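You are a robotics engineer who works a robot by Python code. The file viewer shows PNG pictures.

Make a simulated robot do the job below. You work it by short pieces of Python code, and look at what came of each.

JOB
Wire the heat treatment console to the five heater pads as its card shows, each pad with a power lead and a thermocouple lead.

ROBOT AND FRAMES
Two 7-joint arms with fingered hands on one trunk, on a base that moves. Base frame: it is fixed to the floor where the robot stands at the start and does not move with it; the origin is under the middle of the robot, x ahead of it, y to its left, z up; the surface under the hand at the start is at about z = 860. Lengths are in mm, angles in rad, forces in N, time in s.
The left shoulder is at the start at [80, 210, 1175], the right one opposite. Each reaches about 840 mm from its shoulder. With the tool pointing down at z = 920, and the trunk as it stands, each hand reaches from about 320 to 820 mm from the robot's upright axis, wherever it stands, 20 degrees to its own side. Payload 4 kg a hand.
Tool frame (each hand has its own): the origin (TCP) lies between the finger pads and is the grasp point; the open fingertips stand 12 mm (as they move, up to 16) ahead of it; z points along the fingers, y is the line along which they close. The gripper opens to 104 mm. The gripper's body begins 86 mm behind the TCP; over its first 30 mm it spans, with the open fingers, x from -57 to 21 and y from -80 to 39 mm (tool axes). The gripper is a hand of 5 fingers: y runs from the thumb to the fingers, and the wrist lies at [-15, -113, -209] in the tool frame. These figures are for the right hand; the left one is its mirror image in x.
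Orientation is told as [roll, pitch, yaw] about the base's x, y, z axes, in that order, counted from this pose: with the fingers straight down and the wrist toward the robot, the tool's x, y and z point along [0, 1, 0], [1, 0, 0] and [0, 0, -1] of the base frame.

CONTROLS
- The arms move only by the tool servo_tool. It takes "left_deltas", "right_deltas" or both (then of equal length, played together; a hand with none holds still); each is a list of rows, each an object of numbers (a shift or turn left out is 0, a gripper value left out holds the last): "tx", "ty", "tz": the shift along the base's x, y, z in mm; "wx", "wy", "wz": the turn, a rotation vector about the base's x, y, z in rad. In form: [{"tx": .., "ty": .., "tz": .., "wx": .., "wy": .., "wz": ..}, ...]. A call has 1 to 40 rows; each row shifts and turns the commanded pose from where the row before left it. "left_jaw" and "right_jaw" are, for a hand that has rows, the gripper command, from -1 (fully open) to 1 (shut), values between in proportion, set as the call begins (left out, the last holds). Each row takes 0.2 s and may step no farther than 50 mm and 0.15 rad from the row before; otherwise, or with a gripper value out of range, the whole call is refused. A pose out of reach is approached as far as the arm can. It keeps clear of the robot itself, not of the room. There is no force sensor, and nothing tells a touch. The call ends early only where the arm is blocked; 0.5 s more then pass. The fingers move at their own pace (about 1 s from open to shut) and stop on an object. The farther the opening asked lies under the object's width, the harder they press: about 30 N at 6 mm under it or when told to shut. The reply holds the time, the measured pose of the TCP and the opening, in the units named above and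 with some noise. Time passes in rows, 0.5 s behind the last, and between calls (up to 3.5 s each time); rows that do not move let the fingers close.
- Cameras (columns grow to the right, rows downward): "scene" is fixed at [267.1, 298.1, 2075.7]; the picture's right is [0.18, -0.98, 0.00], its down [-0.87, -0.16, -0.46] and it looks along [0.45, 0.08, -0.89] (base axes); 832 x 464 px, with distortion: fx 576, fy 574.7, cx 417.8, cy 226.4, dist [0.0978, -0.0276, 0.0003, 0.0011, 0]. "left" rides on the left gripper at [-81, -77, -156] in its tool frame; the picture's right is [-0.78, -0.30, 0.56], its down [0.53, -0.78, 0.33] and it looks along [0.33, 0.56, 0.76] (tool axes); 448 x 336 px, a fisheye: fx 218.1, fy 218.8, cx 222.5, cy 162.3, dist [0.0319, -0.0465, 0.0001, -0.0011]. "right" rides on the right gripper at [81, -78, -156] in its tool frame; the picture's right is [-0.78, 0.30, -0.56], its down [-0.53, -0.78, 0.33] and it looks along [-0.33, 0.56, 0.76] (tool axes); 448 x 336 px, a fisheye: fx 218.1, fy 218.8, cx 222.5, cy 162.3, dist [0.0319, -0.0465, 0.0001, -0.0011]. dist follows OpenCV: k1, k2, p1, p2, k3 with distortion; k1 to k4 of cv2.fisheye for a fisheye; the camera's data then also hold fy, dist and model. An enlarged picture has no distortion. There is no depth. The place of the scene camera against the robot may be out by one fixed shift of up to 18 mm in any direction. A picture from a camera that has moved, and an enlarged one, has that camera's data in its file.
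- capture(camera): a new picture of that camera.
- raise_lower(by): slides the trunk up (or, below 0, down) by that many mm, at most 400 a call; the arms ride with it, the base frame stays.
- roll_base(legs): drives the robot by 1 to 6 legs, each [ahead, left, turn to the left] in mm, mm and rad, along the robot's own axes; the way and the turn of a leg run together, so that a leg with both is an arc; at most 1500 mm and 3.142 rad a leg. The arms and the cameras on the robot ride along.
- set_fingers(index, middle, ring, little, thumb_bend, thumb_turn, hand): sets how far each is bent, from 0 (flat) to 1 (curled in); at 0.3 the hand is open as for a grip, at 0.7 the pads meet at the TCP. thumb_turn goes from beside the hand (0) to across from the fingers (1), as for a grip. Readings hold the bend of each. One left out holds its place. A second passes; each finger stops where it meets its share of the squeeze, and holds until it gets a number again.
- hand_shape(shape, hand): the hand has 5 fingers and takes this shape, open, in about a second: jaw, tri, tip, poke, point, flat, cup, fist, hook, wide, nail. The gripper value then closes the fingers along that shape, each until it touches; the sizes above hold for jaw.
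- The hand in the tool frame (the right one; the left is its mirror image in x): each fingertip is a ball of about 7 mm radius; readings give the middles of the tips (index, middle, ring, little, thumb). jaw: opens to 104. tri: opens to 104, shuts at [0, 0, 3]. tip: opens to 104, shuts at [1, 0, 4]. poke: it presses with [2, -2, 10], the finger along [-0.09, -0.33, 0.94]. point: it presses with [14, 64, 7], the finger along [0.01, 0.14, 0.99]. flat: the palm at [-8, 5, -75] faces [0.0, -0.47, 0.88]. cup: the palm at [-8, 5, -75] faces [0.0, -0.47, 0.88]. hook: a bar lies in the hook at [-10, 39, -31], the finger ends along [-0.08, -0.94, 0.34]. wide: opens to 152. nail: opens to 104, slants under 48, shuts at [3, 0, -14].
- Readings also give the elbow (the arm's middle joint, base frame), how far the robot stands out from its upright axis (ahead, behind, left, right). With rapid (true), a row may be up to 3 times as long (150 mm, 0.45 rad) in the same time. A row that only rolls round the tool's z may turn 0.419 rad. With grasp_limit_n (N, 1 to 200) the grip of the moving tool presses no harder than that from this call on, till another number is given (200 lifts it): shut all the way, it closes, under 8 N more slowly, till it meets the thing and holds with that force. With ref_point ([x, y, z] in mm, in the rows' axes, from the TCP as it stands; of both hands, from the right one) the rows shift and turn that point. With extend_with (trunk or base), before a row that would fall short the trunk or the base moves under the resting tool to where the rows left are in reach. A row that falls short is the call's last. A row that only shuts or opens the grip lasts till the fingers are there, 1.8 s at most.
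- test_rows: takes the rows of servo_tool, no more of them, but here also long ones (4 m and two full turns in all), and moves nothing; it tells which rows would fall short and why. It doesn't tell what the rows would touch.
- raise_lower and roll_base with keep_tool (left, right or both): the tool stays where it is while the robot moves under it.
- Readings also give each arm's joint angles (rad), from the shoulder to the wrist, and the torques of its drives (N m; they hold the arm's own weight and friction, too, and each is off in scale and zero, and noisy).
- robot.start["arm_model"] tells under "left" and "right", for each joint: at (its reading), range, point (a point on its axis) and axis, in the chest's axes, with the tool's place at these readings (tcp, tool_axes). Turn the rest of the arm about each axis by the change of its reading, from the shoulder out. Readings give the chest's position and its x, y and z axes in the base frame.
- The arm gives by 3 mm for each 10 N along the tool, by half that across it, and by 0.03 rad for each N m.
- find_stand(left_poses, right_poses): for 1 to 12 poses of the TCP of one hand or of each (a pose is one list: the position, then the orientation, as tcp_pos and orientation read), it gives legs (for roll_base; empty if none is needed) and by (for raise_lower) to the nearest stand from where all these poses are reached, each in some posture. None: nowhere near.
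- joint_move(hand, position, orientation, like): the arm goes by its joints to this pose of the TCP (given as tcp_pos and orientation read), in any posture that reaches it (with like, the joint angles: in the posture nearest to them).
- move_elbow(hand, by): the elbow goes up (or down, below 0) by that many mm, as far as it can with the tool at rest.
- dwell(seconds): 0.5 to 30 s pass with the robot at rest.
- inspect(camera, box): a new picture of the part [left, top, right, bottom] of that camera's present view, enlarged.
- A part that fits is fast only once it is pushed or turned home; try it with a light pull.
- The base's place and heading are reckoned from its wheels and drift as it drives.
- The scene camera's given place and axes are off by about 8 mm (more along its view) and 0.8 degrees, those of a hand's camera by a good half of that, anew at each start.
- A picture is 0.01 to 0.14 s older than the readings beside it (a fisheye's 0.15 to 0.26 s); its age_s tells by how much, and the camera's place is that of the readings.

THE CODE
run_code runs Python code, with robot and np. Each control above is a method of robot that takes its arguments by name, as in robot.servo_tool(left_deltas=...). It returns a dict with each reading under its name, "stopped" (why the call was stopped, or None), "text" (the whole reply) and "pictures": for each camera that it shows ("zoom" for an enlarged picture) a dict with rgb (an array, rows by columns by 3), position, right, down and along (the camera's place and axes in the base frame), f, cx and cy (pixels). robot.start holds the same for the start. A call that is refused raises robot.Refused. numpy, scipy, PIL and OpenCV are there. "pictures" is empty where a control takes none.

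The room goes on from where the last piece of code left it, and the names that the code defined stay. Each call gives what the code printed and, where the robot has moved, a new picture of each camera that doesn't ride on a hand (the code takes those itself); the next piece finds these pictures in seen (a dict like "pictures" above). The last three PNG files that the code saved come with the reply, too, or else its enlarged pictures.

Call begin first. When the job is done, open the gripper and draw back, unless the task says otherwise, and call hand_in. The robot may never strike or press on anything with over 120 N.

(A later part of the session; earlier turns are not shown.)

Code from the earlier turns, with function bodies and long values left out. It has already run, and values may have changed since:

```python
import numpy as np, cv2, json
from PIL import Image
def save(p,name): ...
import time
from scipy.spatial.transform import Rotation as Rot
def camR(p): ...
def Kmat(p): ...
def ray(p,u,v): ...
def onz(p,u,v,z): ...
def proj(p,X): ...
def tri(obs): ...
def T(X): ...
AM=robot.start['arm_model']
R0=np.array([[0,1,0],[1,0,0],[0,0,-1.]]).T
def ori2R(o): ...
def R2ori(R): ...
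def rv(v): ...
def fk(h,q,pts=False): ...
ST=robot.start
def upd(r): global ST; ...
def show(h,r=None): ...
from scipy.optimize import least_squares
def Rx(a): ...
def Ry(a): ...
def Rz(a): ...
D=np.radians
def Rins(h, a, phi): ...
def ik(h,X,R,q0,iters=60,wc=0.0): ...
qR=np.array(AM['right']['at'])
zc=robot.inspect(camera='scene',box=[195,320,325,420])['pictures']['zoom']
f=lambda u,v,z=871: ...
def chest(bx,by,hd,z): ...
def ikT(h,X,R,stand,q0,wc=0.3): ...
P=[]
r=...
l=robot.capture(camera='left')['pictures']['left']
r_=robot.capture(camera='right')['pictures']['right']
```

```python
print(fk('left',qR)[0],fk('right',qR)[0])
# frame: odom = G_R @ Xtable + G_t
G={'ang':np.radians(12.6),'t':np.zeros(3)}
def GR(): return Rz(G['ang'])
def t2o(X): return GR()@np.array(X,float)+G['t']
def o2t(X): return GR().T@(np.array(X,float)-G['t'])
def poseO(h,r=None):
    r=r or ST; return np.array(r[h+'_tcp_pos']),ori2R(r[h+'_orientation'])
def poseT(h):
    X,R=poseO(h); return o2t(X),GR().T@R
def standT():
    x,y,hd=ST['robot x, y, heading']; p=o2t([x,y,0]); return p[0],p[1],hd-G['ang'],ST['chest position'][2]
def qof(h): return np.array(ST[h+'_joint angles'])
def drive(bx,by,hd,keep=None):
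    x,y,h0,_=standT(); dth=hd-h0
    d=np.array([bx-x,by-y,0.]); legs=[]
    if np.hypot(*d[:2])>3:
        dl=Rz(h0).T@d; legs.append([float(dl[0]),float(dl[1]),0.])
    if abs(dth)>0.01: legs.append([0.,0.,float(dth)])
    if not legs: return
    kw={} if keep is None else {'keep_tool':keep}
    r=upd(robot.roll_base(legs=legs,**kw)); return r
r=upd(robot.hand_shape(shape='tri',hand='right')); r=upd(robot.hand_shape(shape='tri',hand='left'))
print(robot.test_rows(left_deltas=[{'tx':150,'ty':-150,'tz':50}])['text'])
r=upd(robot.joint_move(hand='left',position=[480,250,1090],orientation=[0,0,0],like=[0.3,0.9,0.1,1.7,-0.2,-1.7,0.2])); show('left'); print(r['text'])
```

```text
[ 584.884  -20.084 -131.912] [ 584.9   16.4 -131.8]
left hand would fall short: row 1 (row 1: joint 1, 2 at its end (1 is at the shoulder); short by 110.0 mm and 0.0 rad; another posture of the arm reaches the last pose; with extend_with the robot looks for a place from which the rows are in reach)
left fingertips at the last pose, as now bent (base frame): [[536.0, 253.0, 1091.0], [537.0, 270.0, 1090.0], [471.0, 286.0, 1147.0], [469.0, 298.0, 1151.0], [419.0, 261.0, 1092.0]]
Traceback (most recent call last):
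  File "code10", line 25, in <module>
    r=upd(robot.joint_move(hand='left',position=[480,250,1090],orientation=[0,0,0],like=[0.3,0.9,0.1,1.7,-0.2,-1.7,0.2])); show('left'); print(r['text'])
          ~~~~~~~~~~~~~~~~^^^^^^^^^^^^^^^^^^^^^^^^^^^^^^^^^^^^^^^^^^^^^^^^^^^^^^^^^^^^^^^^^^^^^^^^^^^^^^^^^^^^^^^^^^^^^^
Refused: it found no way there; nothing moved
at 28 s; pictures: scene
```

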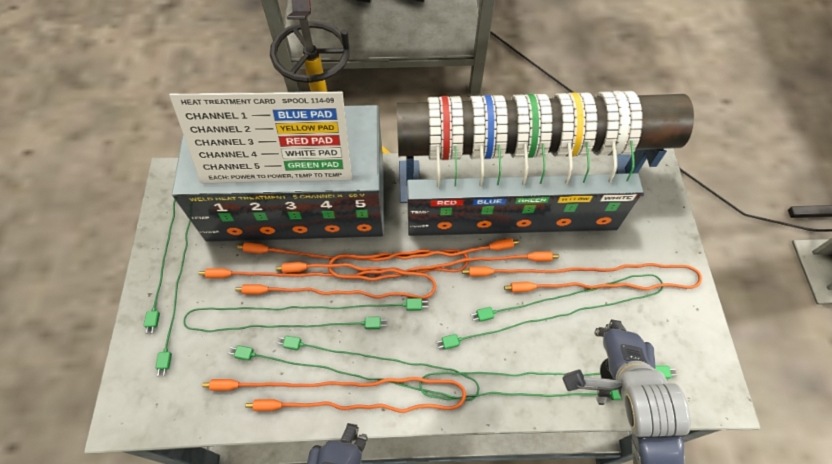

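```python
def chestO(): return np.array(ST['chest position']),np.array(ST['chest axes']).T
def ikO(h,X,R,q0,wc=0.3):
    c,Rc=chestO(); return ik(h,Rc.T@(np.array(X,float)-c),Rc.T@R,q0,wc=wc)
qL=qof('left')
for X in ([480,250,1090],[450,400,1050],[500,450,1050],[400,500,1050],[550,350,1050]):
    q,err,mg=ikO('left',X,R0,qR)
    path=np.array([fk('left',qL+(q-qL)*s)[0] for s in np.linspace(0,1,7)])+[0,0,1175]
    print(X,q,round(err,1),round(mg,2)); print(path.round().tolist())
```

```text
[480, 250, 1090] [-0.788  1.769  1.213  1.902 -1.291 -1.564 -1.113] 0.0 0.4
[[325.0, 409.0, 1046.0], [325.0, 426.0, 925.0], [335.0, 370.0, 825.0], [374.0, 278.0, 793.0], [433.0, 205.0, 842.0], [481.0, 191.0, 956.0], [477.0, 248.0, 1092.0]]
[450, 400, 1050] [-0.258  1.791  1.421  1.814 -1.174 -1.65  -1.528] 0.0 0.36
[[325.0, 409.0, 1046.0], [300.0, 454.0, 926.0], [289.0, 421.0, 819.0], [326.0, 350.0, 773.0], [397.0, 304.0, 809.0], [456.0, 323.0, 913.0], [447.0, 398.0, 1052.0]]
[500, 450, 1050] [-0.026  1.524  1.213  1.523 -0.841 -1.797 -1.28 ] 0.0 0.21
[[325.0, 409.0, 1046.0], [285.0, 457.0, 918.0], [266.0, 417.0, 800.0], [310.0, 340.0, 747.0], [403.0, 301.0, 778.0], [489.0, 341.0, 888.0], [497.0, 448.0, 1052.0]]
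[400, 500, 1050] [ 1.521  1.163 -0.754  1.653  1.227 -1.714 -0.181] 0.0 0.29
[[325.0, 409.0, 1046.0], [250.0, 363.0, 898.0], [284.0, 254.0, 860.0], [385.0, 213.0, 924.0], [458.0, 256.0, 1017.0], [470.0, 352.0, 1066.0], [397.0, 498.0, 1052.0]]
[550, 350, 1050] [-0.348  1.57   1.264  1.568 -0.968 -1.615 -1.11 ] 0.0 0.39
[[325.0, 409.0, 1046.0], [304.0, 451.0, 922.0], [297.0, 410.0, 804.0], [339.0, 324.0, 748.0], [425.0, 260.0, 777.0], [515.0, 265.0, 887.0], [547.0, 348.0, 1052.0]]
at 28 s; pictures: none, as the robot has not moved
```

```python
W=[qL,np.array([-1.0,-0.7,1.6,2.4,1.0,-1.5,0.05]),np.array([-0.5,-0.1,0.8,2.45,0.5,-1.4,0]),np.array([0,0.5,0.2,2.3,0,-1.5,0]),np.array([0.1,0.8,0.1,1.8,-0.1,-1.75,0])]
for a,b in zip(W[:-1],W[1:]):
    print([(fk('left',a+(b-a)*s)[0]+[0,0,1175]).round().tolist() for s in np.linspace(0,1,4)], R2ori(fk('left',b)[1]))
```

```text
[[325.0, 409.0, 1046.0], [314.0, 387.0, 985.0], [309.0, 346.0, 943.0], [314.0, 296.0, 928.0]] [-0.105 -0.04  -0.038]
[[314.0, 296.0, 928.0], [329.0, 255.0, 912.0], [359.0, 216.0, 925.0], [399.0, 189.0, 965.0]] [-0.287 -0.36   0.032]
[[399.0, 189.0, 965.0], [438.0, 199.0, 994.0], [474.0, 223.0, 1037.0], [500.0, 260.0, 1094.0]] [-0.118 -0.645  0.247]
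[[500.0, 260.0, 1094.0], [528.0, 269.0, 1071.0], [549.0, 278.0, 1051.0], [564.0, 289.0, 1037.0]] [-0.019 -0.2    0.259]
at 28 s; pictures: none, as the robot has not moved
```

```python
upd(robot.raise_lower(by=120))
def jm_q(h,q):
    c,Rc=chestO(); X,R=fk(h,q)
    return upd(robot.joint_move(hand=h,position=[float(v) for v in c+Rc@X],orientation=[float(v) for v in R2ori(Rc@R)],like=[float(v) for v in q]))
W[1][3]=2.35;W[2][3]=2.35
for w in W[1:]:
    try: jm_q('left',w); show('left')
    except Exception as e: print(e); break
print(ST['chest position'])
```

```text
left tcp [317.0, 310.0, 1036.3] ori [-0.13, -0.007, -0.001] w 102.0 q [-0.976, -0.696, 1.578, 2.361, 0.993, -1.496, 0.047]
left tcp [407.7, 196.5, 1053.3] ori [-0.314, -0.26, 0.052] w 102.0 q [-1.356, -0.805, 1.3, 2.365, 0.557, -1.023, 0.695]
it found no way there; nothing moved
[2.4, 2.4, 1295.7]
at 34 s; pictures: scene
```

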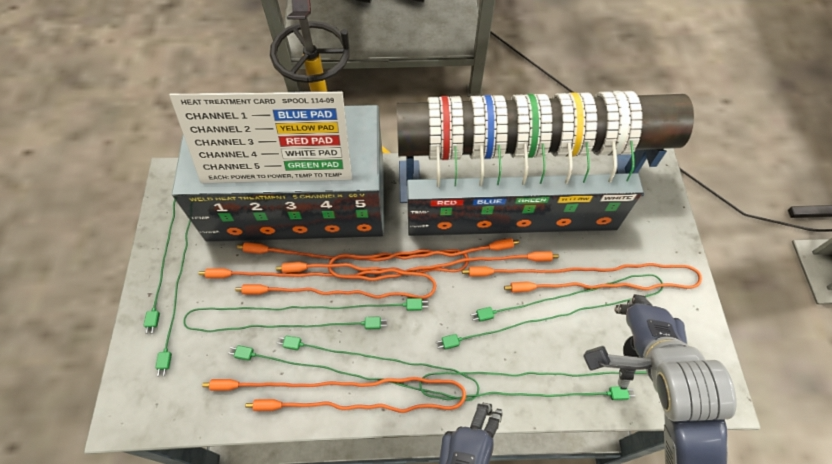

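```python
cands=[[0.1,0.8,0.1,1.8,-0.1,-1.75,0],[0.3,0.6,-0.3,2.1,0.2,-1.5,0],[-0.3,0.7,0.3,2.0,-0.2,-1.5,0.2],[0.8,0.8,-0.8,2.1,0.6,-1.4,-0.3],[0.2,0.9,0,1.6,0,-1.7,0]]
for w in cands:
    w=np.array(w); q=qof('left')
    print([(fk('left',q+(w-q)*s)[0]+[0,0,1295]).round().tolist() for s in np.linspace(0,1,5)])
    try: jm_q('left',w); show('left'); break
    except Exception as e: print(e)
```

```text
[[404.0, 194.0, 1054.0], [395.0, 189.0, 974.0], [438.0, 156.0, 972.0], [516.0, 180.0, 1041.0], [564.0, 289.0, 1157.0]]
it found no way there; nothing moved
[[404.0, 194.0, 1054.0], [380.0, 153.0, 995.0], [419.0, 101.0, 1024.0], [489.0, 109.0, 1102.0], [540.0, 188.0, 1184.0]]
it found no way there; nothing moved
[[404.0, 194.0, 1054.0], [408.0, 176.0, 1004.0], [447.0, 139.0, 1013.0], [515.0, 133.0, 1085.0], [571.0, 183.0, 1205.0]]
it found no way there; nothing moved
[[404.0, 194.0, 1054.0], [374.0, 117.0, 1006.0], [431.0, 54.0, 1084.0], [496.0, 81.0, 1174.0], [528.0, 195.0, 1182.0]]
it found no way there; nothing moved
[[404.0, 194.0, 1054.0], [397.0, 182.0, 960.0], [452.0, 135.0, 958.0], [547.0, 164.0, 1036.0], [601.0, 299.0, 1158.0]]
it found no way there; nothing moved
at 34 s; pictures: scene
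```

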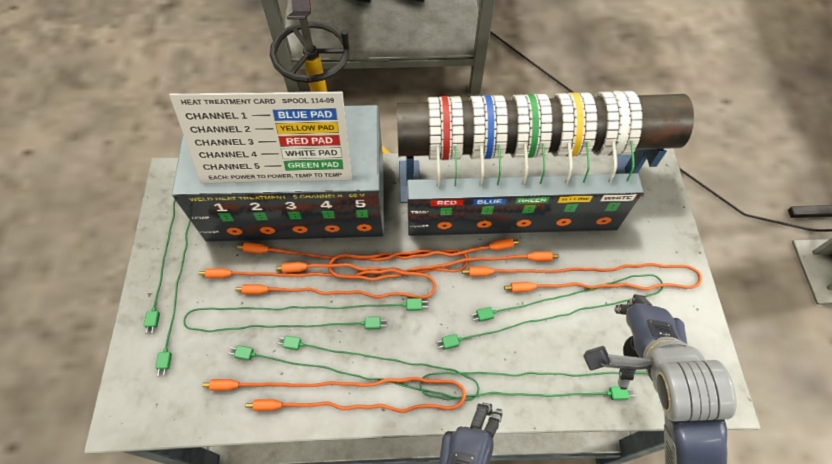

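```python
rng=np.random.default_rng(0); q=qof('left'); res=[]
for i in range(3000):
    w=np.array([rng.uniform(-0.5,1.4),rng.uniform(0.5,1.0),rng.uniform(-1.2,0.8),rng.uniform(1.5,2.35),rng.uniform(-1,1.2),rng.uniform(-1.7,-0.5),rng.uniform(-1,1)])
    path=np.array([fk('left',q+(w-q)*s)[0]+[0,0,1295] for s in np.linspace(0,1,7)])
    sink=min(path[0,2],path[-1,2])-path[:,2].min()
    if sink<25 and path[:,2].min()>990 and path[:,1].min()>120 and path[:,0].min()>300: res.append((sink,w,path))
print(len(res)); res.sort(key=lambda t:t[0])
for s_,w,path in res[:8]:
    print(round(s_),w,path[[0,3,6]].round().tolist())
    try: jm_q('left',w); show('left'); break
    except Exception as e: print(e)
```

```text
373
0 [ 0.089  0.743  0.579  2.294 -0.213 -1.014 -0.356] [[404.0, 194.0, 1054.0], [471.0, 277.0, 1122.0], [410.0, 497.0, 1371.0]]
it found no way there; nothing moved
0 [ 0.288  0.867  0.222  2.292 -0.747 -0.825  0.855] [[404.0, 194.0, 1054.0], [490.0, 284.0, 1172.0], [337.0, 476.0, 1517.0]]
it found no way there; nothing moved
0 [ 0.592  0.992  0.474  2.162  0.955 -0.942 -0.287] [[404.0, 194.0, 1054.0], [489.0, 240.0, 1196.0], [365.0, 418.0, 1557.0]]
it found no way there; nothing moved
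0 [ 0.045  0.761  0.612  2.098 -0.545 -0.54  -0.316] [[404.0, 194.0, 1054.0], [497.0, 318.0, 1131.0], [407.0, 547.0, 1410.0]]
it found no way there; nothing moved
0 [-0.153  0.917  0.526  2.305  0.429 -1.258  0.174] [[404.0, 194.0, 1054.0], [465.0, 130.0, 1156.0], [473.0, 226.0, 1462.0]]
it found no way there; nothing moved
0 [ 0.301  0.59   0.563  2.294  0.412 -0.634 -0.261] [[404.0, 194.0, 1054.0], [472.0, 268.0, 1159.0], [390.0, 474.0, 1439.0]]
it found no way there; nothing moved
0 [-0.101  0.797  0.748  2.205  1.024 -1.072 -0.848] [[404.0, 194.0, 1054.0], [466.0, 153.0, 1152.0], [470.0, 275.0, 1457.0]]
it found no way there; nothing moved
0 [ 0.298  0.942  0.45   2.152 -0.2   -0.754  0.228] [[404.0, 194.0, 1054.0], [503.0, 285.0, 1160.0], [386.0, 519.0, 1505.0]]
it found no way there; nothing moved
at 34 s; pictures: scene
```

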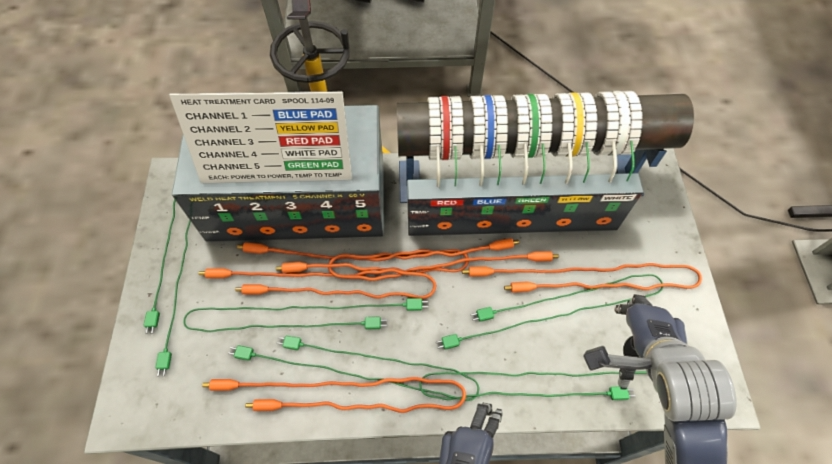

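```python
print(ST['left_elbow'])
r=upd(robot.move_elbow(hand='left',by=-150)); show('left'); print(r['left_elbow'], r['text'][:300])
for X in ([480,250,1150],[550,200,1150],[600,250,1100]):
    try:
        r=upd(robot.joint_move(hand='left',position=X,orientation=[0,0,0])); show('left'); print(r['left_elbow'])
        if qof('left')[1]>0: break
    except Exception as e: print(e)
```

```text
[14.3, 419.9, 1091.6]
left tcp [409.0, 194.9, 1052.2] ori [-0.316, -0.264, 0.046] w 102.0 q [-0.988, -0.22, 1.229, 2.358, 0.538, -1.34, 0.124]
[26.1, 259.3, 1003.5] clock: 35.6
left_tcp_pos: [409.0, 194.9, 1052.2]
left_orientation: [-0.316, -0.264, 0.046]
left_gripper_width: 102.0
left_shape: tri
left_bend: [0.31, 0.3, 0.95, 0.96, 0.3, 0.97]
left_fingertips: [[-8.4, 58.4, 2.9], [9.1, 59.0, 4.5], [24.0, -7.5, -55.6], [38.1, -7.7, -62.0], [-0.1, -60.3, 1.2]]
left
left tcp [479.3, 249.7, 1149.3] ori [0.001, 0.005, -0.002] w 102.0 q [0.951, 1.145, -0.939, 1.979, 0.892, -1.785, 0.586]
[223.4, 437.2, 1163.5]
at 40 s; pictures: scene
```

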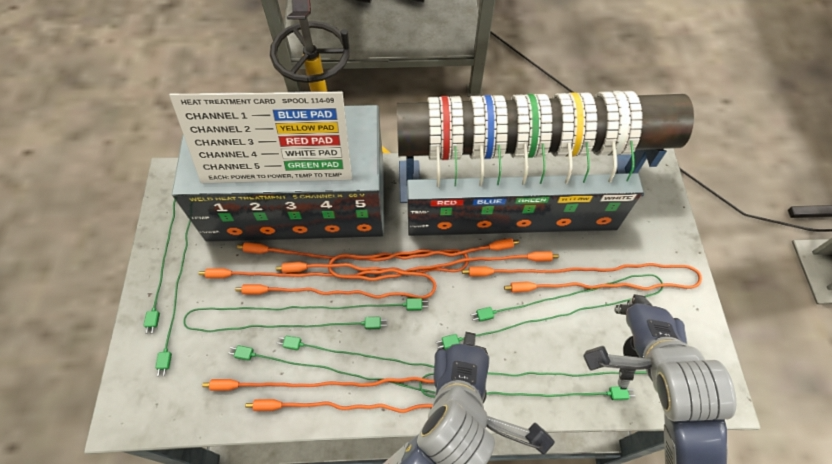

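```python
CMD={}
def sync(*hs):
    for h in (hs or ('left','right')): CMD[h]=poseO(h)
def mkrows(X0,R0_,X1,R1,step=40,astep=0.13,n=None):
    dX=X1-X0; w=Rot.from_matrix(R1@R0_.T).as_rotvec()
    n=n or max(1,int(np.ceil(max(np.linalg.norm(dX)/step,np.linalg.norm(w)/astep))))
    return [dict(tx=float(dX[0]/n),ty=float(dX[1]/n),tz=float(dX[2]/n),wx=float(w[0]/n),wy=float(w[1]/n),wz=float(w[2]/n))]*n
def cmdT(h): return o2t(CMD[h][0]),GR().T@CMD[h][1]
def go(h,way,jaw=None,step=40,astep=0.13,test=True,hold=0,**kw):
    """way: list of (X_T,R_T or None)"""
    X,R=CMD[h]; rows=[]
    for Xt,Rt in way:
        X1=X if Xt is None else t2o(Xt); R1=R if Rt is None else GR()@Rt
        rows+=mkrows(X,R,X1,R1,step,astep); X,R=X1,R1
    rows+=[{}]*hold
    if test:
        t=robot.test_rows(**{h+'_deltas':rows[:40]})['text']
        if 'short' in t.split('\n')[0] and 'would fall short' in t: raise RuntimeError(t)
    if jaw is not None: kw[h+'_jaw']=float(jaw)
    for i in range(0,len(rows),40):
        r=upd(robot.servo_tool(**{h+'_deltas':rows[i:i+40]},**kw))
        if r.get('stopped') or 'short' in r['text']:
            print(r['text'][:400]); sync(h); raise RuntimeError('move ended early')
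    CMD[h]=(X,R)
    Xm,Rm=poseO(h); e=np.linalg.norm(Xm-X)
    if e>6: print('tracking error',h,GR().T@(Xm-X))
    return r
def rel(h,d=(0,0,0),w=None,about=None,**kw):
    X,R=cmdT(h); X1=X+np.array(d,float); R1=R
    if w is not None:
        Rw=rv(w); R1=Rw@R
        if about is not None: X1=np.array(about)+np.array(d,float)+Rw@(X-np.array(about))
    return go(h,[(X1,R1)],**kw)
def mv(bx,by,hd,z=None):
    if z is not None and z>standT()[3]+3: upd(robot.raise_lower(by=float(z-standT()[3])))
    drive(bx,by,hd)
    if z is not None and z<standT()[3]-3: upd(robot.raise_lower(by=float(z-standT()[3])))
    sync()
sync()
go('right',[(o2t([500,-150,1150]),GR().T@R0)])
print(robot.test_rows(right_deltas=[{'tx':10}])['text'])
mv(160,230,0,1220)
print(standT()); show('left');show('right')
```

```text
every row is in reach
right fingertips at the last pose, as now bent (base frame): [[569.0, -142.0, 1147.0], [569.0, -159.0, 1146.0], [503.0, -175.0, 1205.0], [502.0, -186.0, 1212.0], [450.0, -150.0, 1149.0]]
(np.float64(157.65114140144547), np.float64(233.12384608791405), np.float64(8.851424871447744e-05), 1220.1)
left tcp [519.6, 610.1, 1075.2] ori [-0.002, 0.004, 0.221] w 102.0 q [0.955, 1.143, -0.939, 1.981, 0.89, -1.782, 0.585]
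right tcp [627.9, 223.6, 1075.2] ori [-0.003, 0.001, 0.221] w 101.7 q [-0.483, 0.881, 0.415, 1.909, -0.424, -2.023, -0.229]
at 46 s; pictures: scene
```

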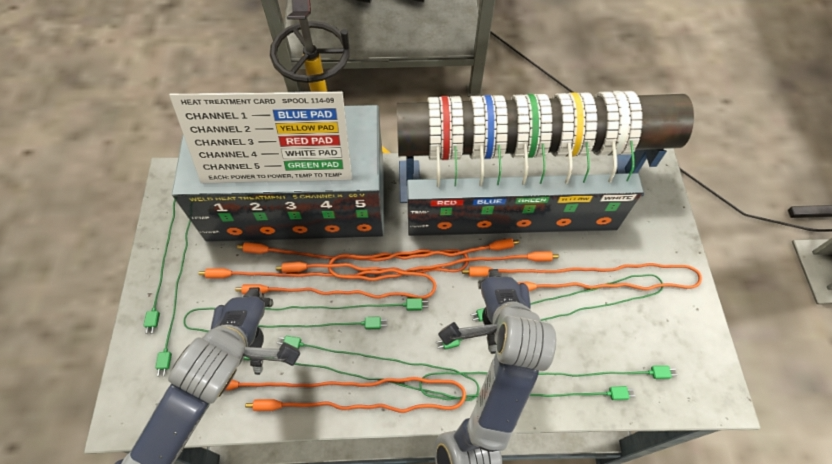

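```python
import scipy.ndimage as ndi, os, glob
CAL={c:np.zeros(6) for c in ('left','right','scene')}   # rotvec (cam frame), shift (cam frame)
def toT(p,cam,cal=None,g=None):
    """picture dict -> same with pose in table frame, corrected"""
    cal=CAL[cam] if cal is None else cal
    Rc=camR(p).T; u,_,vt=np.linalg.svd(Rc); Rc=u@vt
    pos=np.array(p['position'])+Rc@cal[3:]; Rc=Rc@rv(cal[:3])
    g=g or (G if cam!='scene' else G0)
    Rg=Rz(g['ang']); pos=Rg.T@(pos-g['t']); Rc=Rg.T@Rc
    q=dict(p); q.update(position=pos,right=Rc[:,0],down=Rc[:,1],along=Rc[:,2],raw=p,cam=cam); return q
G0={'ang':np.radians(12.6),'t':np.zeros(3)}
def cap(cam): return toT(robot.capture(camera=cam)['pictures'][cam],cam)
def zoomat(cam,X,half,full=None):
    full=full or cap(cam); X=np.array(X,float)
    H,Wd=full['rgb'].shape[:2]
    v=X-full['position']
    if v@full['along']<0.35*np.linalg.norm(v): return None
    c=proj(full,X)[0]; hp=max(half/np.linalg.norm(v)*full['f'],20)
    if not(8<c[0]<Wd-8 and 8<c[1]<H-8): return None
    box=[max(0,c[0]-hp),max(0,c[1]-hp),min(Wd,c[0]+hp),min(H,c[1]+hp)]
    return toT(robot.inspect(camera=cam,box=[int(round(b)) for b in box])['pictures']['zoom'],cam)
def rect(p,O,e1,e2,w,h,sc):
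    """image on the plane O+a*e1+b*e2; centre at O"""
    a=(np.arange(int(w*sc))-(w*sc-1)/2)/sc; b=(np.arange(int(h*sc))-(h*sc-1)/2)/sc
    A,B=np.meshgrid(a,b); X=np.array(O)+A[...,None]*np.array(e1)+B[...,None]*np.array(e2)
    uv=proj(p,X.reshape(-1,3)).reshape(*A.shape,2).astype(np.float32)
    return cv2.remap(p['rgb'],uv[...,0],uv[...,1],cv2.INTER_LINEAR),X
SOCK={}
for i in range(5):
    SOCK['c%d'%(i+1),'P']=np.array([932,623-73.5*i,903.]); SOCK['c%d'%(i+1),'T']=np.array([932,623-73.5*i,969.])
for i,n in enumerate(['red','blue','green','yellow','white']):
    SOCK[n,'P']=np.array([932,141-90*i,903.]); SOCK[n,'T']=np.array([932,141-90*i,969.])
CH=['c1','c2','c3','c4','c5','red','blue','green','yellow','white']
def cmask(im,kind):
    hsv=cv2.cvtColor(im,cv2.COLOR_RGB2HSV).astype(int); H_,S_,V_=hsv[...,0],hsv[...,1],hsv[...,2]
    if kind=='P': return (H_>=5)&(H_<=20)&(S_>130)&(V_>110)
    return (H_>=45)&(H_<=85)&(S_>80)&(V_>70)
def findsock(p,key,win=70,dbg=None):
    """returns list of (uv, X on plane) of holes, top first"""
    sc=5; im,X=rect(p,SOCK[key],(0,-1,0),(0,0,-1),win,win,sc)
    if dbg is not None: dbg.append(im)
    m=cmask(im,key[1]); lab,n=ndi.label(m); best=None
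    for i in range(1,n+1):
        c=lab==i; fl=ndi.binary_fill_holes(c); ar=fl.sum()/sc**2
        if not 300<ar<1100: continue
        hl,k=ndi.label(fl&~c); hs=[]
        for j in range(1,k+1):
            hm=hl==j; a_=hm.sum()/sc**2
            lo,hi=(50,150) if key[1]=='P' else (15,60)
            if lo<a_<hi:
                pts=X[hm][:,1:]; ev=np.linalg.eigvalsh(np.cov(pts.T))
                if ev[0]/ev[1]>0.6: hs.append((X[hm].mean(0),a_))
        if len(hs)==(1 if key[1]=='P' else 2):
            hs.sort(key=lambda t:-t[0][2]); d=np.linalg.norm(np.mean([t[0] for t in hs],0)-SOCK[key])
            if best is None or d<best[0]: best=(d,hs,ar)
    if best is None: return None
    return [(proj(p,t[0])[0],t[0],t[1]) for t in best[1]]
def clean():
    for f_ in glob.glob('*_zoom.png')+glob.glob('*_left.png')+glob.glob('*_right.png'): os.remove(f_)
t0=time.time(); rows=[]
for cam in ('scene','left','right'):
    full=cap(cam); dbg=[]
    for ch in CH:
        z=zoomat(cam,(SOCK[ch,'P']+SOCK[ch,'T'])/2,75,full)
        if z is None: continue
        for k in 'PT':
            o=findsock(z,(ch,k),dbg=dbg)
            print(cam,ch,k,None if o is None else [(t[1].round(1).tolist(),round(t[2])) for t in o])
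    rows.append(np.hstack([cv2.resize(d,(70,70)) for d in dbg]+[np.zeros((70,70,3),np.uint8)]*(20-len(dbg))))
print(time.time()-t0); Image.fromarray(np.vstack(rows)).save('a.png')
```

```text
scene c1 P [([932.0, 627.4, 901.5], 98)]
scene c1 T [([932.0, 626.3, 974.5], 33), ([932.0, 626.4, 962.9], 32)]
scene c2 P [([932.0, 554.1, 901.4], 94)]
scene c2 T [([932.0, 553.2, 974.3], 32), ([932.0, 553.3, 962.7], 33)]
scene c3 P [([932.0, 481.0, 901.1], 92)]
scene c3 T [([932.0, 480.1, 974.0], 33), ([932.0, 480.3, 962.4], 33)]
scene c4 P [([932.0, 408.0, 900.6], 100)]
scene c4 T [([932.0, 407.2, 973.5], 32), ([932.0, 407.3, 962.0], 32)]
scene c5 P [([932.0, 334.9, 900.4], 97)]
scene c5 T [([932.0, 334.2, 973.3], 32), ([932.0, 334.4, 961.7], 33)]
scene red P [([932.0, 150.5, 899.2], 98)]
scene red T [([932.0, 150.0, 972.2], 32), ([932.0, 150.1, 960.6], 33)]
scene blue P [([932.0, 59.5, 899.0], 95)]
scene blue T [([932.0, 59.1, 971.9], 33), ([932.0, 59.1, 960.3], 32)]
scene green P [([932.0, -31.7, 898.5], 100)]
scene green T [([932.0, -31.9, 971.3], 33), ([932.0, -31.9, 959.8], 33)]
scene yellow P [([932.0, -122.6, 898.3], 101)]
scene yellow T [([932.0, -122.8, 971.0], 32), ([932.0, -122.8, 959.5], 32)]
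scene white P [([932.0, -213.6, 897.8], 102)]
scene white T [([932.0, -213.6, 970.5], 32), ([932.0, -213.6, 959.0], 32)]
left c1 P None
left c1 T [([932.0, 607.4, 975.3], 30), ([932.0, 607.4, 964.1], 31)]
left c2 P [([932.0, 535.7, 904.5], 90)]
left c2 T [([932.0, 535.9, 975.1], 31), ([932.0, 535.8, 963.9], 31)]
left c3 P [([932.0, 463.9, 904.0], 88)]
left c3 T [([932.0, 464.1, 974.8], 32), ([932.0, 464.1, 963.6], 31)]
left c4 P [([932.0, 391.8, 903.5], 92)]
left c4 T [([932.0, 392.1, 974.6], 32), ([932.0, 392.1, 963.3], 32)]
left c5 P [([932.0, 319.5, 903.3], 92)]
left c5 T [([932.0, 319.9, 974.5], 31), ([932.0, 319.8, 963.2], 32)]
left red P [([932.0, 135.6, 902.6], 89)]
left red T [([932.0, 136.1, 974.2], 32), ([932.0, 136.0, 962.8], 32)]
right c4 P [([932.0, 381.2, 907.6], 84)]
right c4 T [([932.0, 380.9, 978.8], 31), ([932.0, 381.0, 967.5], 31)]
right c5 P [([932.0, 309.0, 907.0], 88)]
right c5 T [([932.0, 308.8, 978.5], 32), ([932.0, 308.8, 967.2], 32)]
right red P [([932.0, 125.7, 906.0], 93)]
right red T [([932.0, 125.8, 977.6], 32), ([932.0, 125.8, 966.3], 32)]
right blue P [([932.0, 34.5, 905.4], 92)]
right blue T [([932.0, 34.8, 977.2], 32), ([932.0, 34.8, 965.8], 32)]
right green P None
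right green T None
right yellow P None
right yellow T None
right white P None
right white T None
33.87681221961975
at 46 s; pictures: a.png
```

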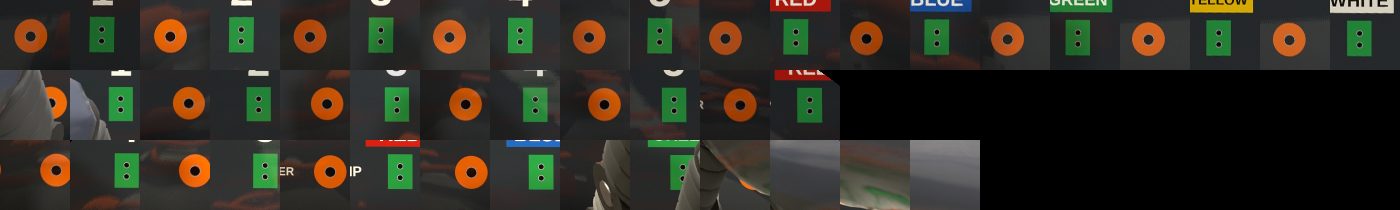

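```python
OBS=[]
def observe(cam,chs=CH,win=90,half=85):
    full=cap(cam); out=[]
    for ch in chs:
        z=zoomat(cam,(SOCK[ch,'P']+SOCK[ch,'T'])/2,half,full)
        if z is None: continue
        for k in 'PT':
            o=findsock(z,(ch,k),win=win)
            if o is None: continue
            raw={a:b for a,b in z['raw'].items() if a!='rgb'}
            for j,t in enumerate(o): out.append((ch,k,j,t[0],raw))
    return out
OBS.append(('scene',observe('scene',win=70)))
def Rt(roll,pitch,yaw): return Rot.from_euler('xyz',[roll,pitch,yaw]).as_matrix()@R0
def mirror(X,R,yc):
    M=np.diag([1,-1,1.]); return np.array([X[0],2*yc-X[1],X[2]]),M@R@np.diag([-1,1,1.])
poses=[([700,60,1040],Rt(0,-0.3,0.3)),([780,40,1010],Rt(0.5,-0.5,0.7)),([760,-80,1080],Rt(-0.4,-0.4,0.2)),([740,120,1000],Rt(0.8,-0.3,0.2)),([720,-120,1020],Rt(0.2,-0.7,0.1)),([770,60,1080],Rt(0.2,-0.1,-0.5))]
t0=time.time()
for X,R in poses:
    for h in ('right','left'):
        X_,R_=(np.array(X,float),R) if h=='right' else mirror(X,R,270)
        try: go(h,[(X_,R_)])
        except RuntimeError as e: print(h,str(e)[:200])
    upd(robot.dwell(seconds=0.5))
    for h,chs in (('right',CH[3:]),('left',CH[:7])):
        o=observe(h,chs); OBS.append((h,o)); print(h,len(o),qof(h),round(time.time()-t0))
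clean(); save(cap('left'),'a.png')
```

```text
right 11 [-0.41   0.637  0.62   1.962  0.099 -1.66  -0.517] 13
left 16 [ 1.093  0.873 -1.012  1.906  0.86  -1.262  0.08 ] 22
right 7 [ 0.056  0.995  0.761  0.939  0.639 -1.817 -1.014] 36
left 10 [ 0.745  1.084 -0.7    0.719  1.838 -1.457 -0.976] 47
right 13 [-0.183  0.719  0.517  1.831 -0.087 -1.365 -0.714] 59
left 13 [ 1.134  1.014 -1.016  1.737  0.581 -1.094 -0.007] 66
right 9 [-0.386  0.707  0.944  1.491  0.616 -1.616 -0.426] 80
left 13 [ 0.941  0.737 -0.866  1.391  1.529 -1.098 -0.175] 90
right 16 [-0.058  0.6    1.019  1.707  0.744 -1.492 -0.963] 104
left 17 [ 1.316  0.646 -0.719  1.478  1.438 -0.986 -0.761] 114
right 12 [-0.579  1.03   0.639  1.593 -0.7   -1.581  0.19 ] 126
left 10 [ 0.621  1.087 -0.808  1.625  0.421 -1.67   0.918] 133
at 74 s; pictures: scene, a.png
```

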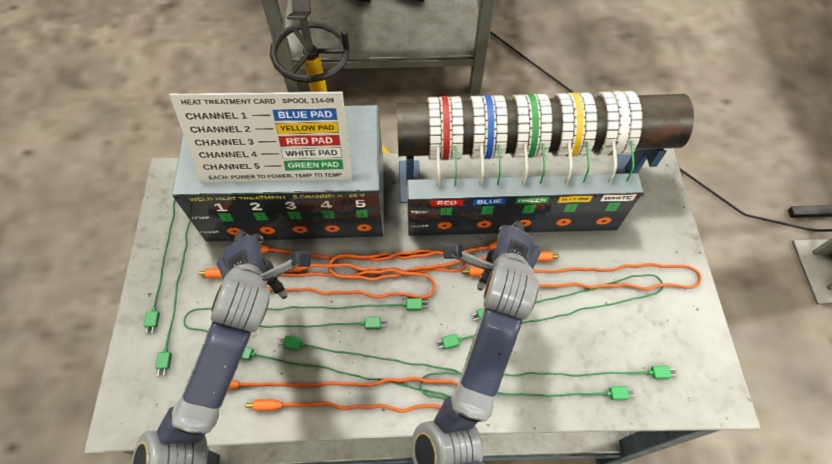

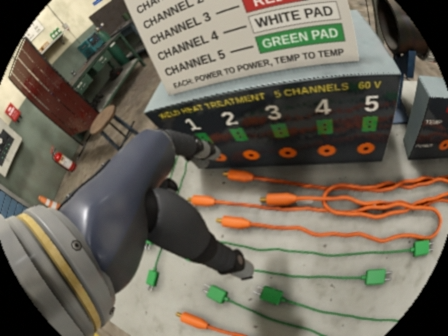

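```python
def sockmodel(m):
    pc,zP,zT,sp,px,py,pyaw,pp,zP2,zT2=m; S={}
    for i in range(5):
        for k,z in (('P',zP),('T',zT)): S[CH[i],k]=np.array([932,620-pc*i,z])
        for k,z in (('P',zP2),('T',zT2)): S[CH[5+i],k]=np.array([px+np.sin(pyaw)*pp*i,py-np.cos(pyaw)*pp*i,z])
    return S,sp
def holeX(S,sp,ch,k,j): return S[ch,k]+(0 if k=='P' else np.array([0,0,sp/2*(1-2*j)]))
def resid(x,detail=False):
    S,sp=sockmodel(x[:10]); g={'ang':x[10],'t':np.array([x[11],x[12],0])}
    cal={'left':x[13:19],'right':x[19:25],'scene':x[25:31]}; out=[];det=[]
    for vi,(cam,o) in enumerate(OBS):
        nz=x[31+6*vi:37+6*vi]; rr=[]
        for ch,k,j,uv,raw in o:
            p=toT(raw,cam,cal[cam]+nz,g if cam!='scene' else G0)
            rr.append((proj(p,holeX(S,sp,ch,k,j))[0]-uv)/raw['f']/0.0004)
        rr=np.array(rr).ravel(); out+=[rr,nz[:3]/0.002,nz[3:]/1.0]; det.append(np.sqrt((rr**2).mean()))
    for c in cal: out+=[cal[c][:3]/0.015,cal[c][3:]/(6 if c!='scene' else 15)]
    return det if detail else np.concatenate(out)
x0=np.r_[72,904,970,11.1,932,136,0,90,904,970,np.radians(12.6),0,0,np.zeros(18+6*len(OBS))]
sc_=np.r_[1,1,1,1,1,1,.002,1,1,1,.002,1,1,np.tile([.002]*3+[1]*3,3+len(OBS))]
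t0=time.time(); sol=least_squares(resid,x0,x_scale=sc_,loss='soft_l1',max_nfev=25); x=sol.x
cov=np.linalg.inv(sol.jac.T@sol.jac); sd=np.sqrt(np.diag(cov))
print(time.time()-t0,x[:13],sd[:13]); print(np.degrees(x[10]),np.degrees(x[6])); print(x[13:31].reshape(3,6),sd[13:31].reshape(3,6)); print(np.round(resid(x,True),2)); print(x[31:].reshape(-1,6))
```

```text
33.356359004974365 [ 73.088 904.363 970.299  11.355 932.207 143.079   0.001  90.96  904.505 970.339   0.213   1.971  -2.34 ] [0.278 1.64  1.511 0.057 0.223 1.781 0.001 0.339 1.642 1.514 0.002 1.429 2.443]
12.175481102267357 0.046068645960629075
[[ 0.001 -0.002 -0.001 -0.288 -0.712 -4.327]
 [ 0.004  0.    -0.001 -3.608 -0.633 -0.919]
 [ 0.001  0.003 -0.001  0.476 -0.051 -1.517]] [[0.002 0.002 0.002 1.5   1.59  1.25 ]
 [0.002 0.002 0.002 1.396 1.64  1.243]
 [0.004 0.004 0.003 3.617 5.    4.696]]
[0.52 0.84 0.76 1.76 0.78 1.19 0.86 0.65 0.55 1.23 0.5  0.55 0.6 ]
[[ 0.001  0.002 -0.001  0.399 -0.037 -1.397]
 [ 0.001 -0.002  0.001 -1.166 -0.295 -0.923]
 [ 0.    -0.001  0.001  0.674 -1.163 -0.285]
 [ 0.001  0.     0.001  0.104  0.142 -0.512]
 [-0.     0.001 -0.    -0.439  1.286 -1.094]
 [-0.    -0.002 -0.003 -2.617  0.287  0.829]
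 [ 0.001 -0.001  0.     1.244 -1.083  1.17 ]
 [ 0.002  0.001  0.003  0.699 -0.265 -1.248]
 [-0.001 -0.     0.001 -0.052  0.605 -2.682]
 [-0.001  0.002 -0.002  0.27   0.856 -0.728]
 [-0.001 -0.    -0.002 -1.879  1.375 -1.947]
 [ 0.001  0.001  0.    -0.71  -1.309  1.796]
 [ 0.002 -0.001  0.     0.203 -1.706  0.846]]
at 74 s; pictures: none, as the robot has not moved
```

```python
S_,SP=sockmodel(x[:10]); SOCK.update(S_); G['ang']=x[10]; G['t']=np.array([x[11],x[12],0.]); CAL.update(left=x[13:19].copy(),right=x[19:25].copy(),scene=x[25:31].copy())
for k in SOCK: print(k,SOCK[k])
ZT=860
go('right',[([600,-50,1080],Rt(0,-0.3,0))]); go('left',[([560,560,1080],Rt(0,-0.3,0))])
def sz(box): return toT(robot.inspect(camera='scene',box=box)['pictures']['zoom'],'scene')
z1=sz([310,225,450,305]); save(z1,'a.png'); z2=sz([420,225,560,305]); save(z2,'b.png'); z3=sz([380,345,520,425]); save(z3,'c.png')
```

```text
('c1', 'P') [932.    620.    904.363]
('c1', 'T') [932.    620.    970.299]
('c2', 'P') [932.    546.912 904.363]
('c2', 'T') [932.    546.912 970.299]
('c3', 'P') [932.    473.824 904.363]
('c3', 'T') [932.    473.824 970.299]
('c4', 'P') [932.    400.737 904.363]
('c4', 'T') [932.    400.737 970.299]
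('c5', 'P') [932.    327.649 904.363]
('c5', 'T') [932.    327.649 970.299]
('red', 'P') [932.207 143.079 904.505]
('red', 'T') [932.207 143.079 970.339]
('blue', 'P') [932.28   52.119 904.505]
('blue', 'T') [932.28   52.119 970.339]
('green', 'P') [932.354 -38.841 904.505]
('green', 'T') [932.354 -38.841 970.339]
('yellow', 'P') [ 932.427 -129.801  904.505]
('yellow', 'T') [ 932.427 -129.801  970.339]
('white', 'P') [ 932.5   -220.761  904.505]
('white', 'T') [ 932.5   -220.761  970.339]
at 78 s; pictures: scene, a.png, b.png, c.png
```

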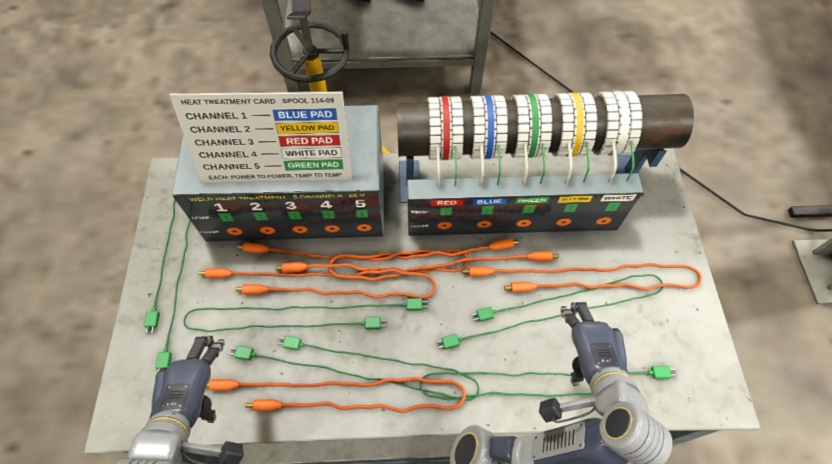

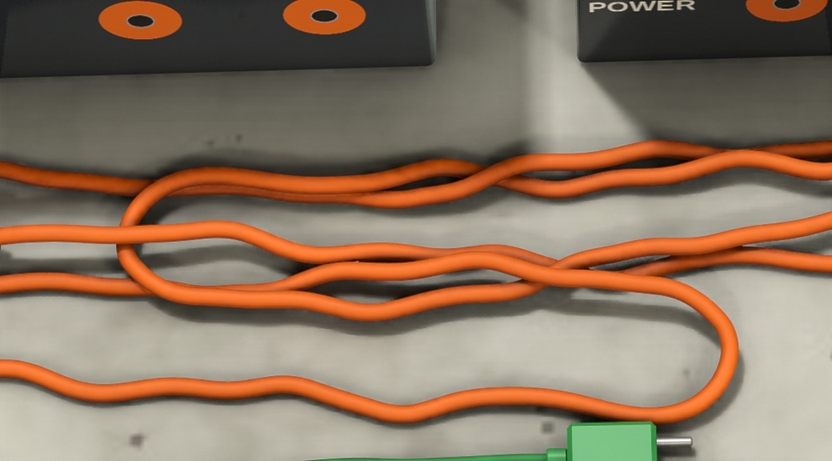

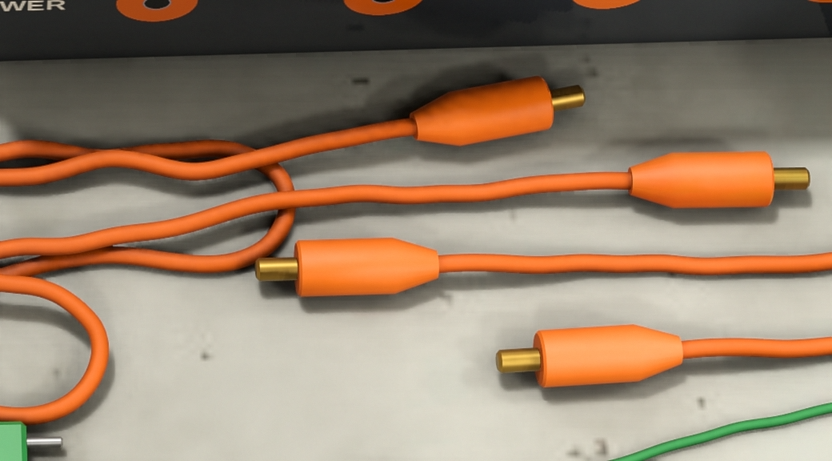

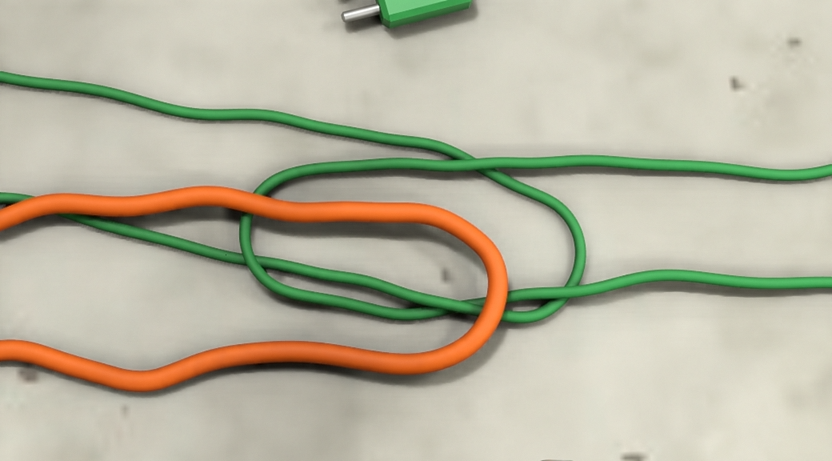

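```python
show('right'); print(ST['right_elbow'])
upd(robot.move_elbow(hand='right',by=80)); show('right'); print(ST['right_elbow'])
S=cap('scene')
pO=onz(S,520,287,871); pG=onz(S,485,314,867); print(pO,pG)
go('right',[([740,-40,960],Rt(0,-0.2,0))]); upd(robot.dwell(seconds=0.5))
fr=cap('right'); vO=zoomat('right',pO,50,fr); vG=zoomat('right',pG,40,fr)
Image.fromarray(np.hstack([cv2.resize(vO['rgb'],(672,672)),cv2.resize(vG['rgb'],(672,672))])).save('a.png'); show('right')
```

```text
right tcp [600.2, 77.5, 1080.2] ori [-0.004, -0.296, 0.213] w 101.7 q [-0.323, 0.794, 0.869, 2.283, -0.089, -2.0, -0.705]
[395.5, 194.7, 999.6]
right tcp [600.2, 77.6, 1079.8] ori [-0.004, -0.296, 0.213] w 101.7 q [-0.559, 1.11, 1.182, 2.285, -0.403, -1.908, -1.093]
[409.2, 275.4, 1079.4]
[788.13  -14.631 871.   ] [729.15   68.138 867.   ]
right tcp [735.8, 115.8, 960.7] ori [0.001, -0.197, 0.208] w 101.7 q [-0.6, 0.986, 1.319, 1.7, -0.33, -1.325, -0.916]
at 81 s; pictures: scene, a.png
```

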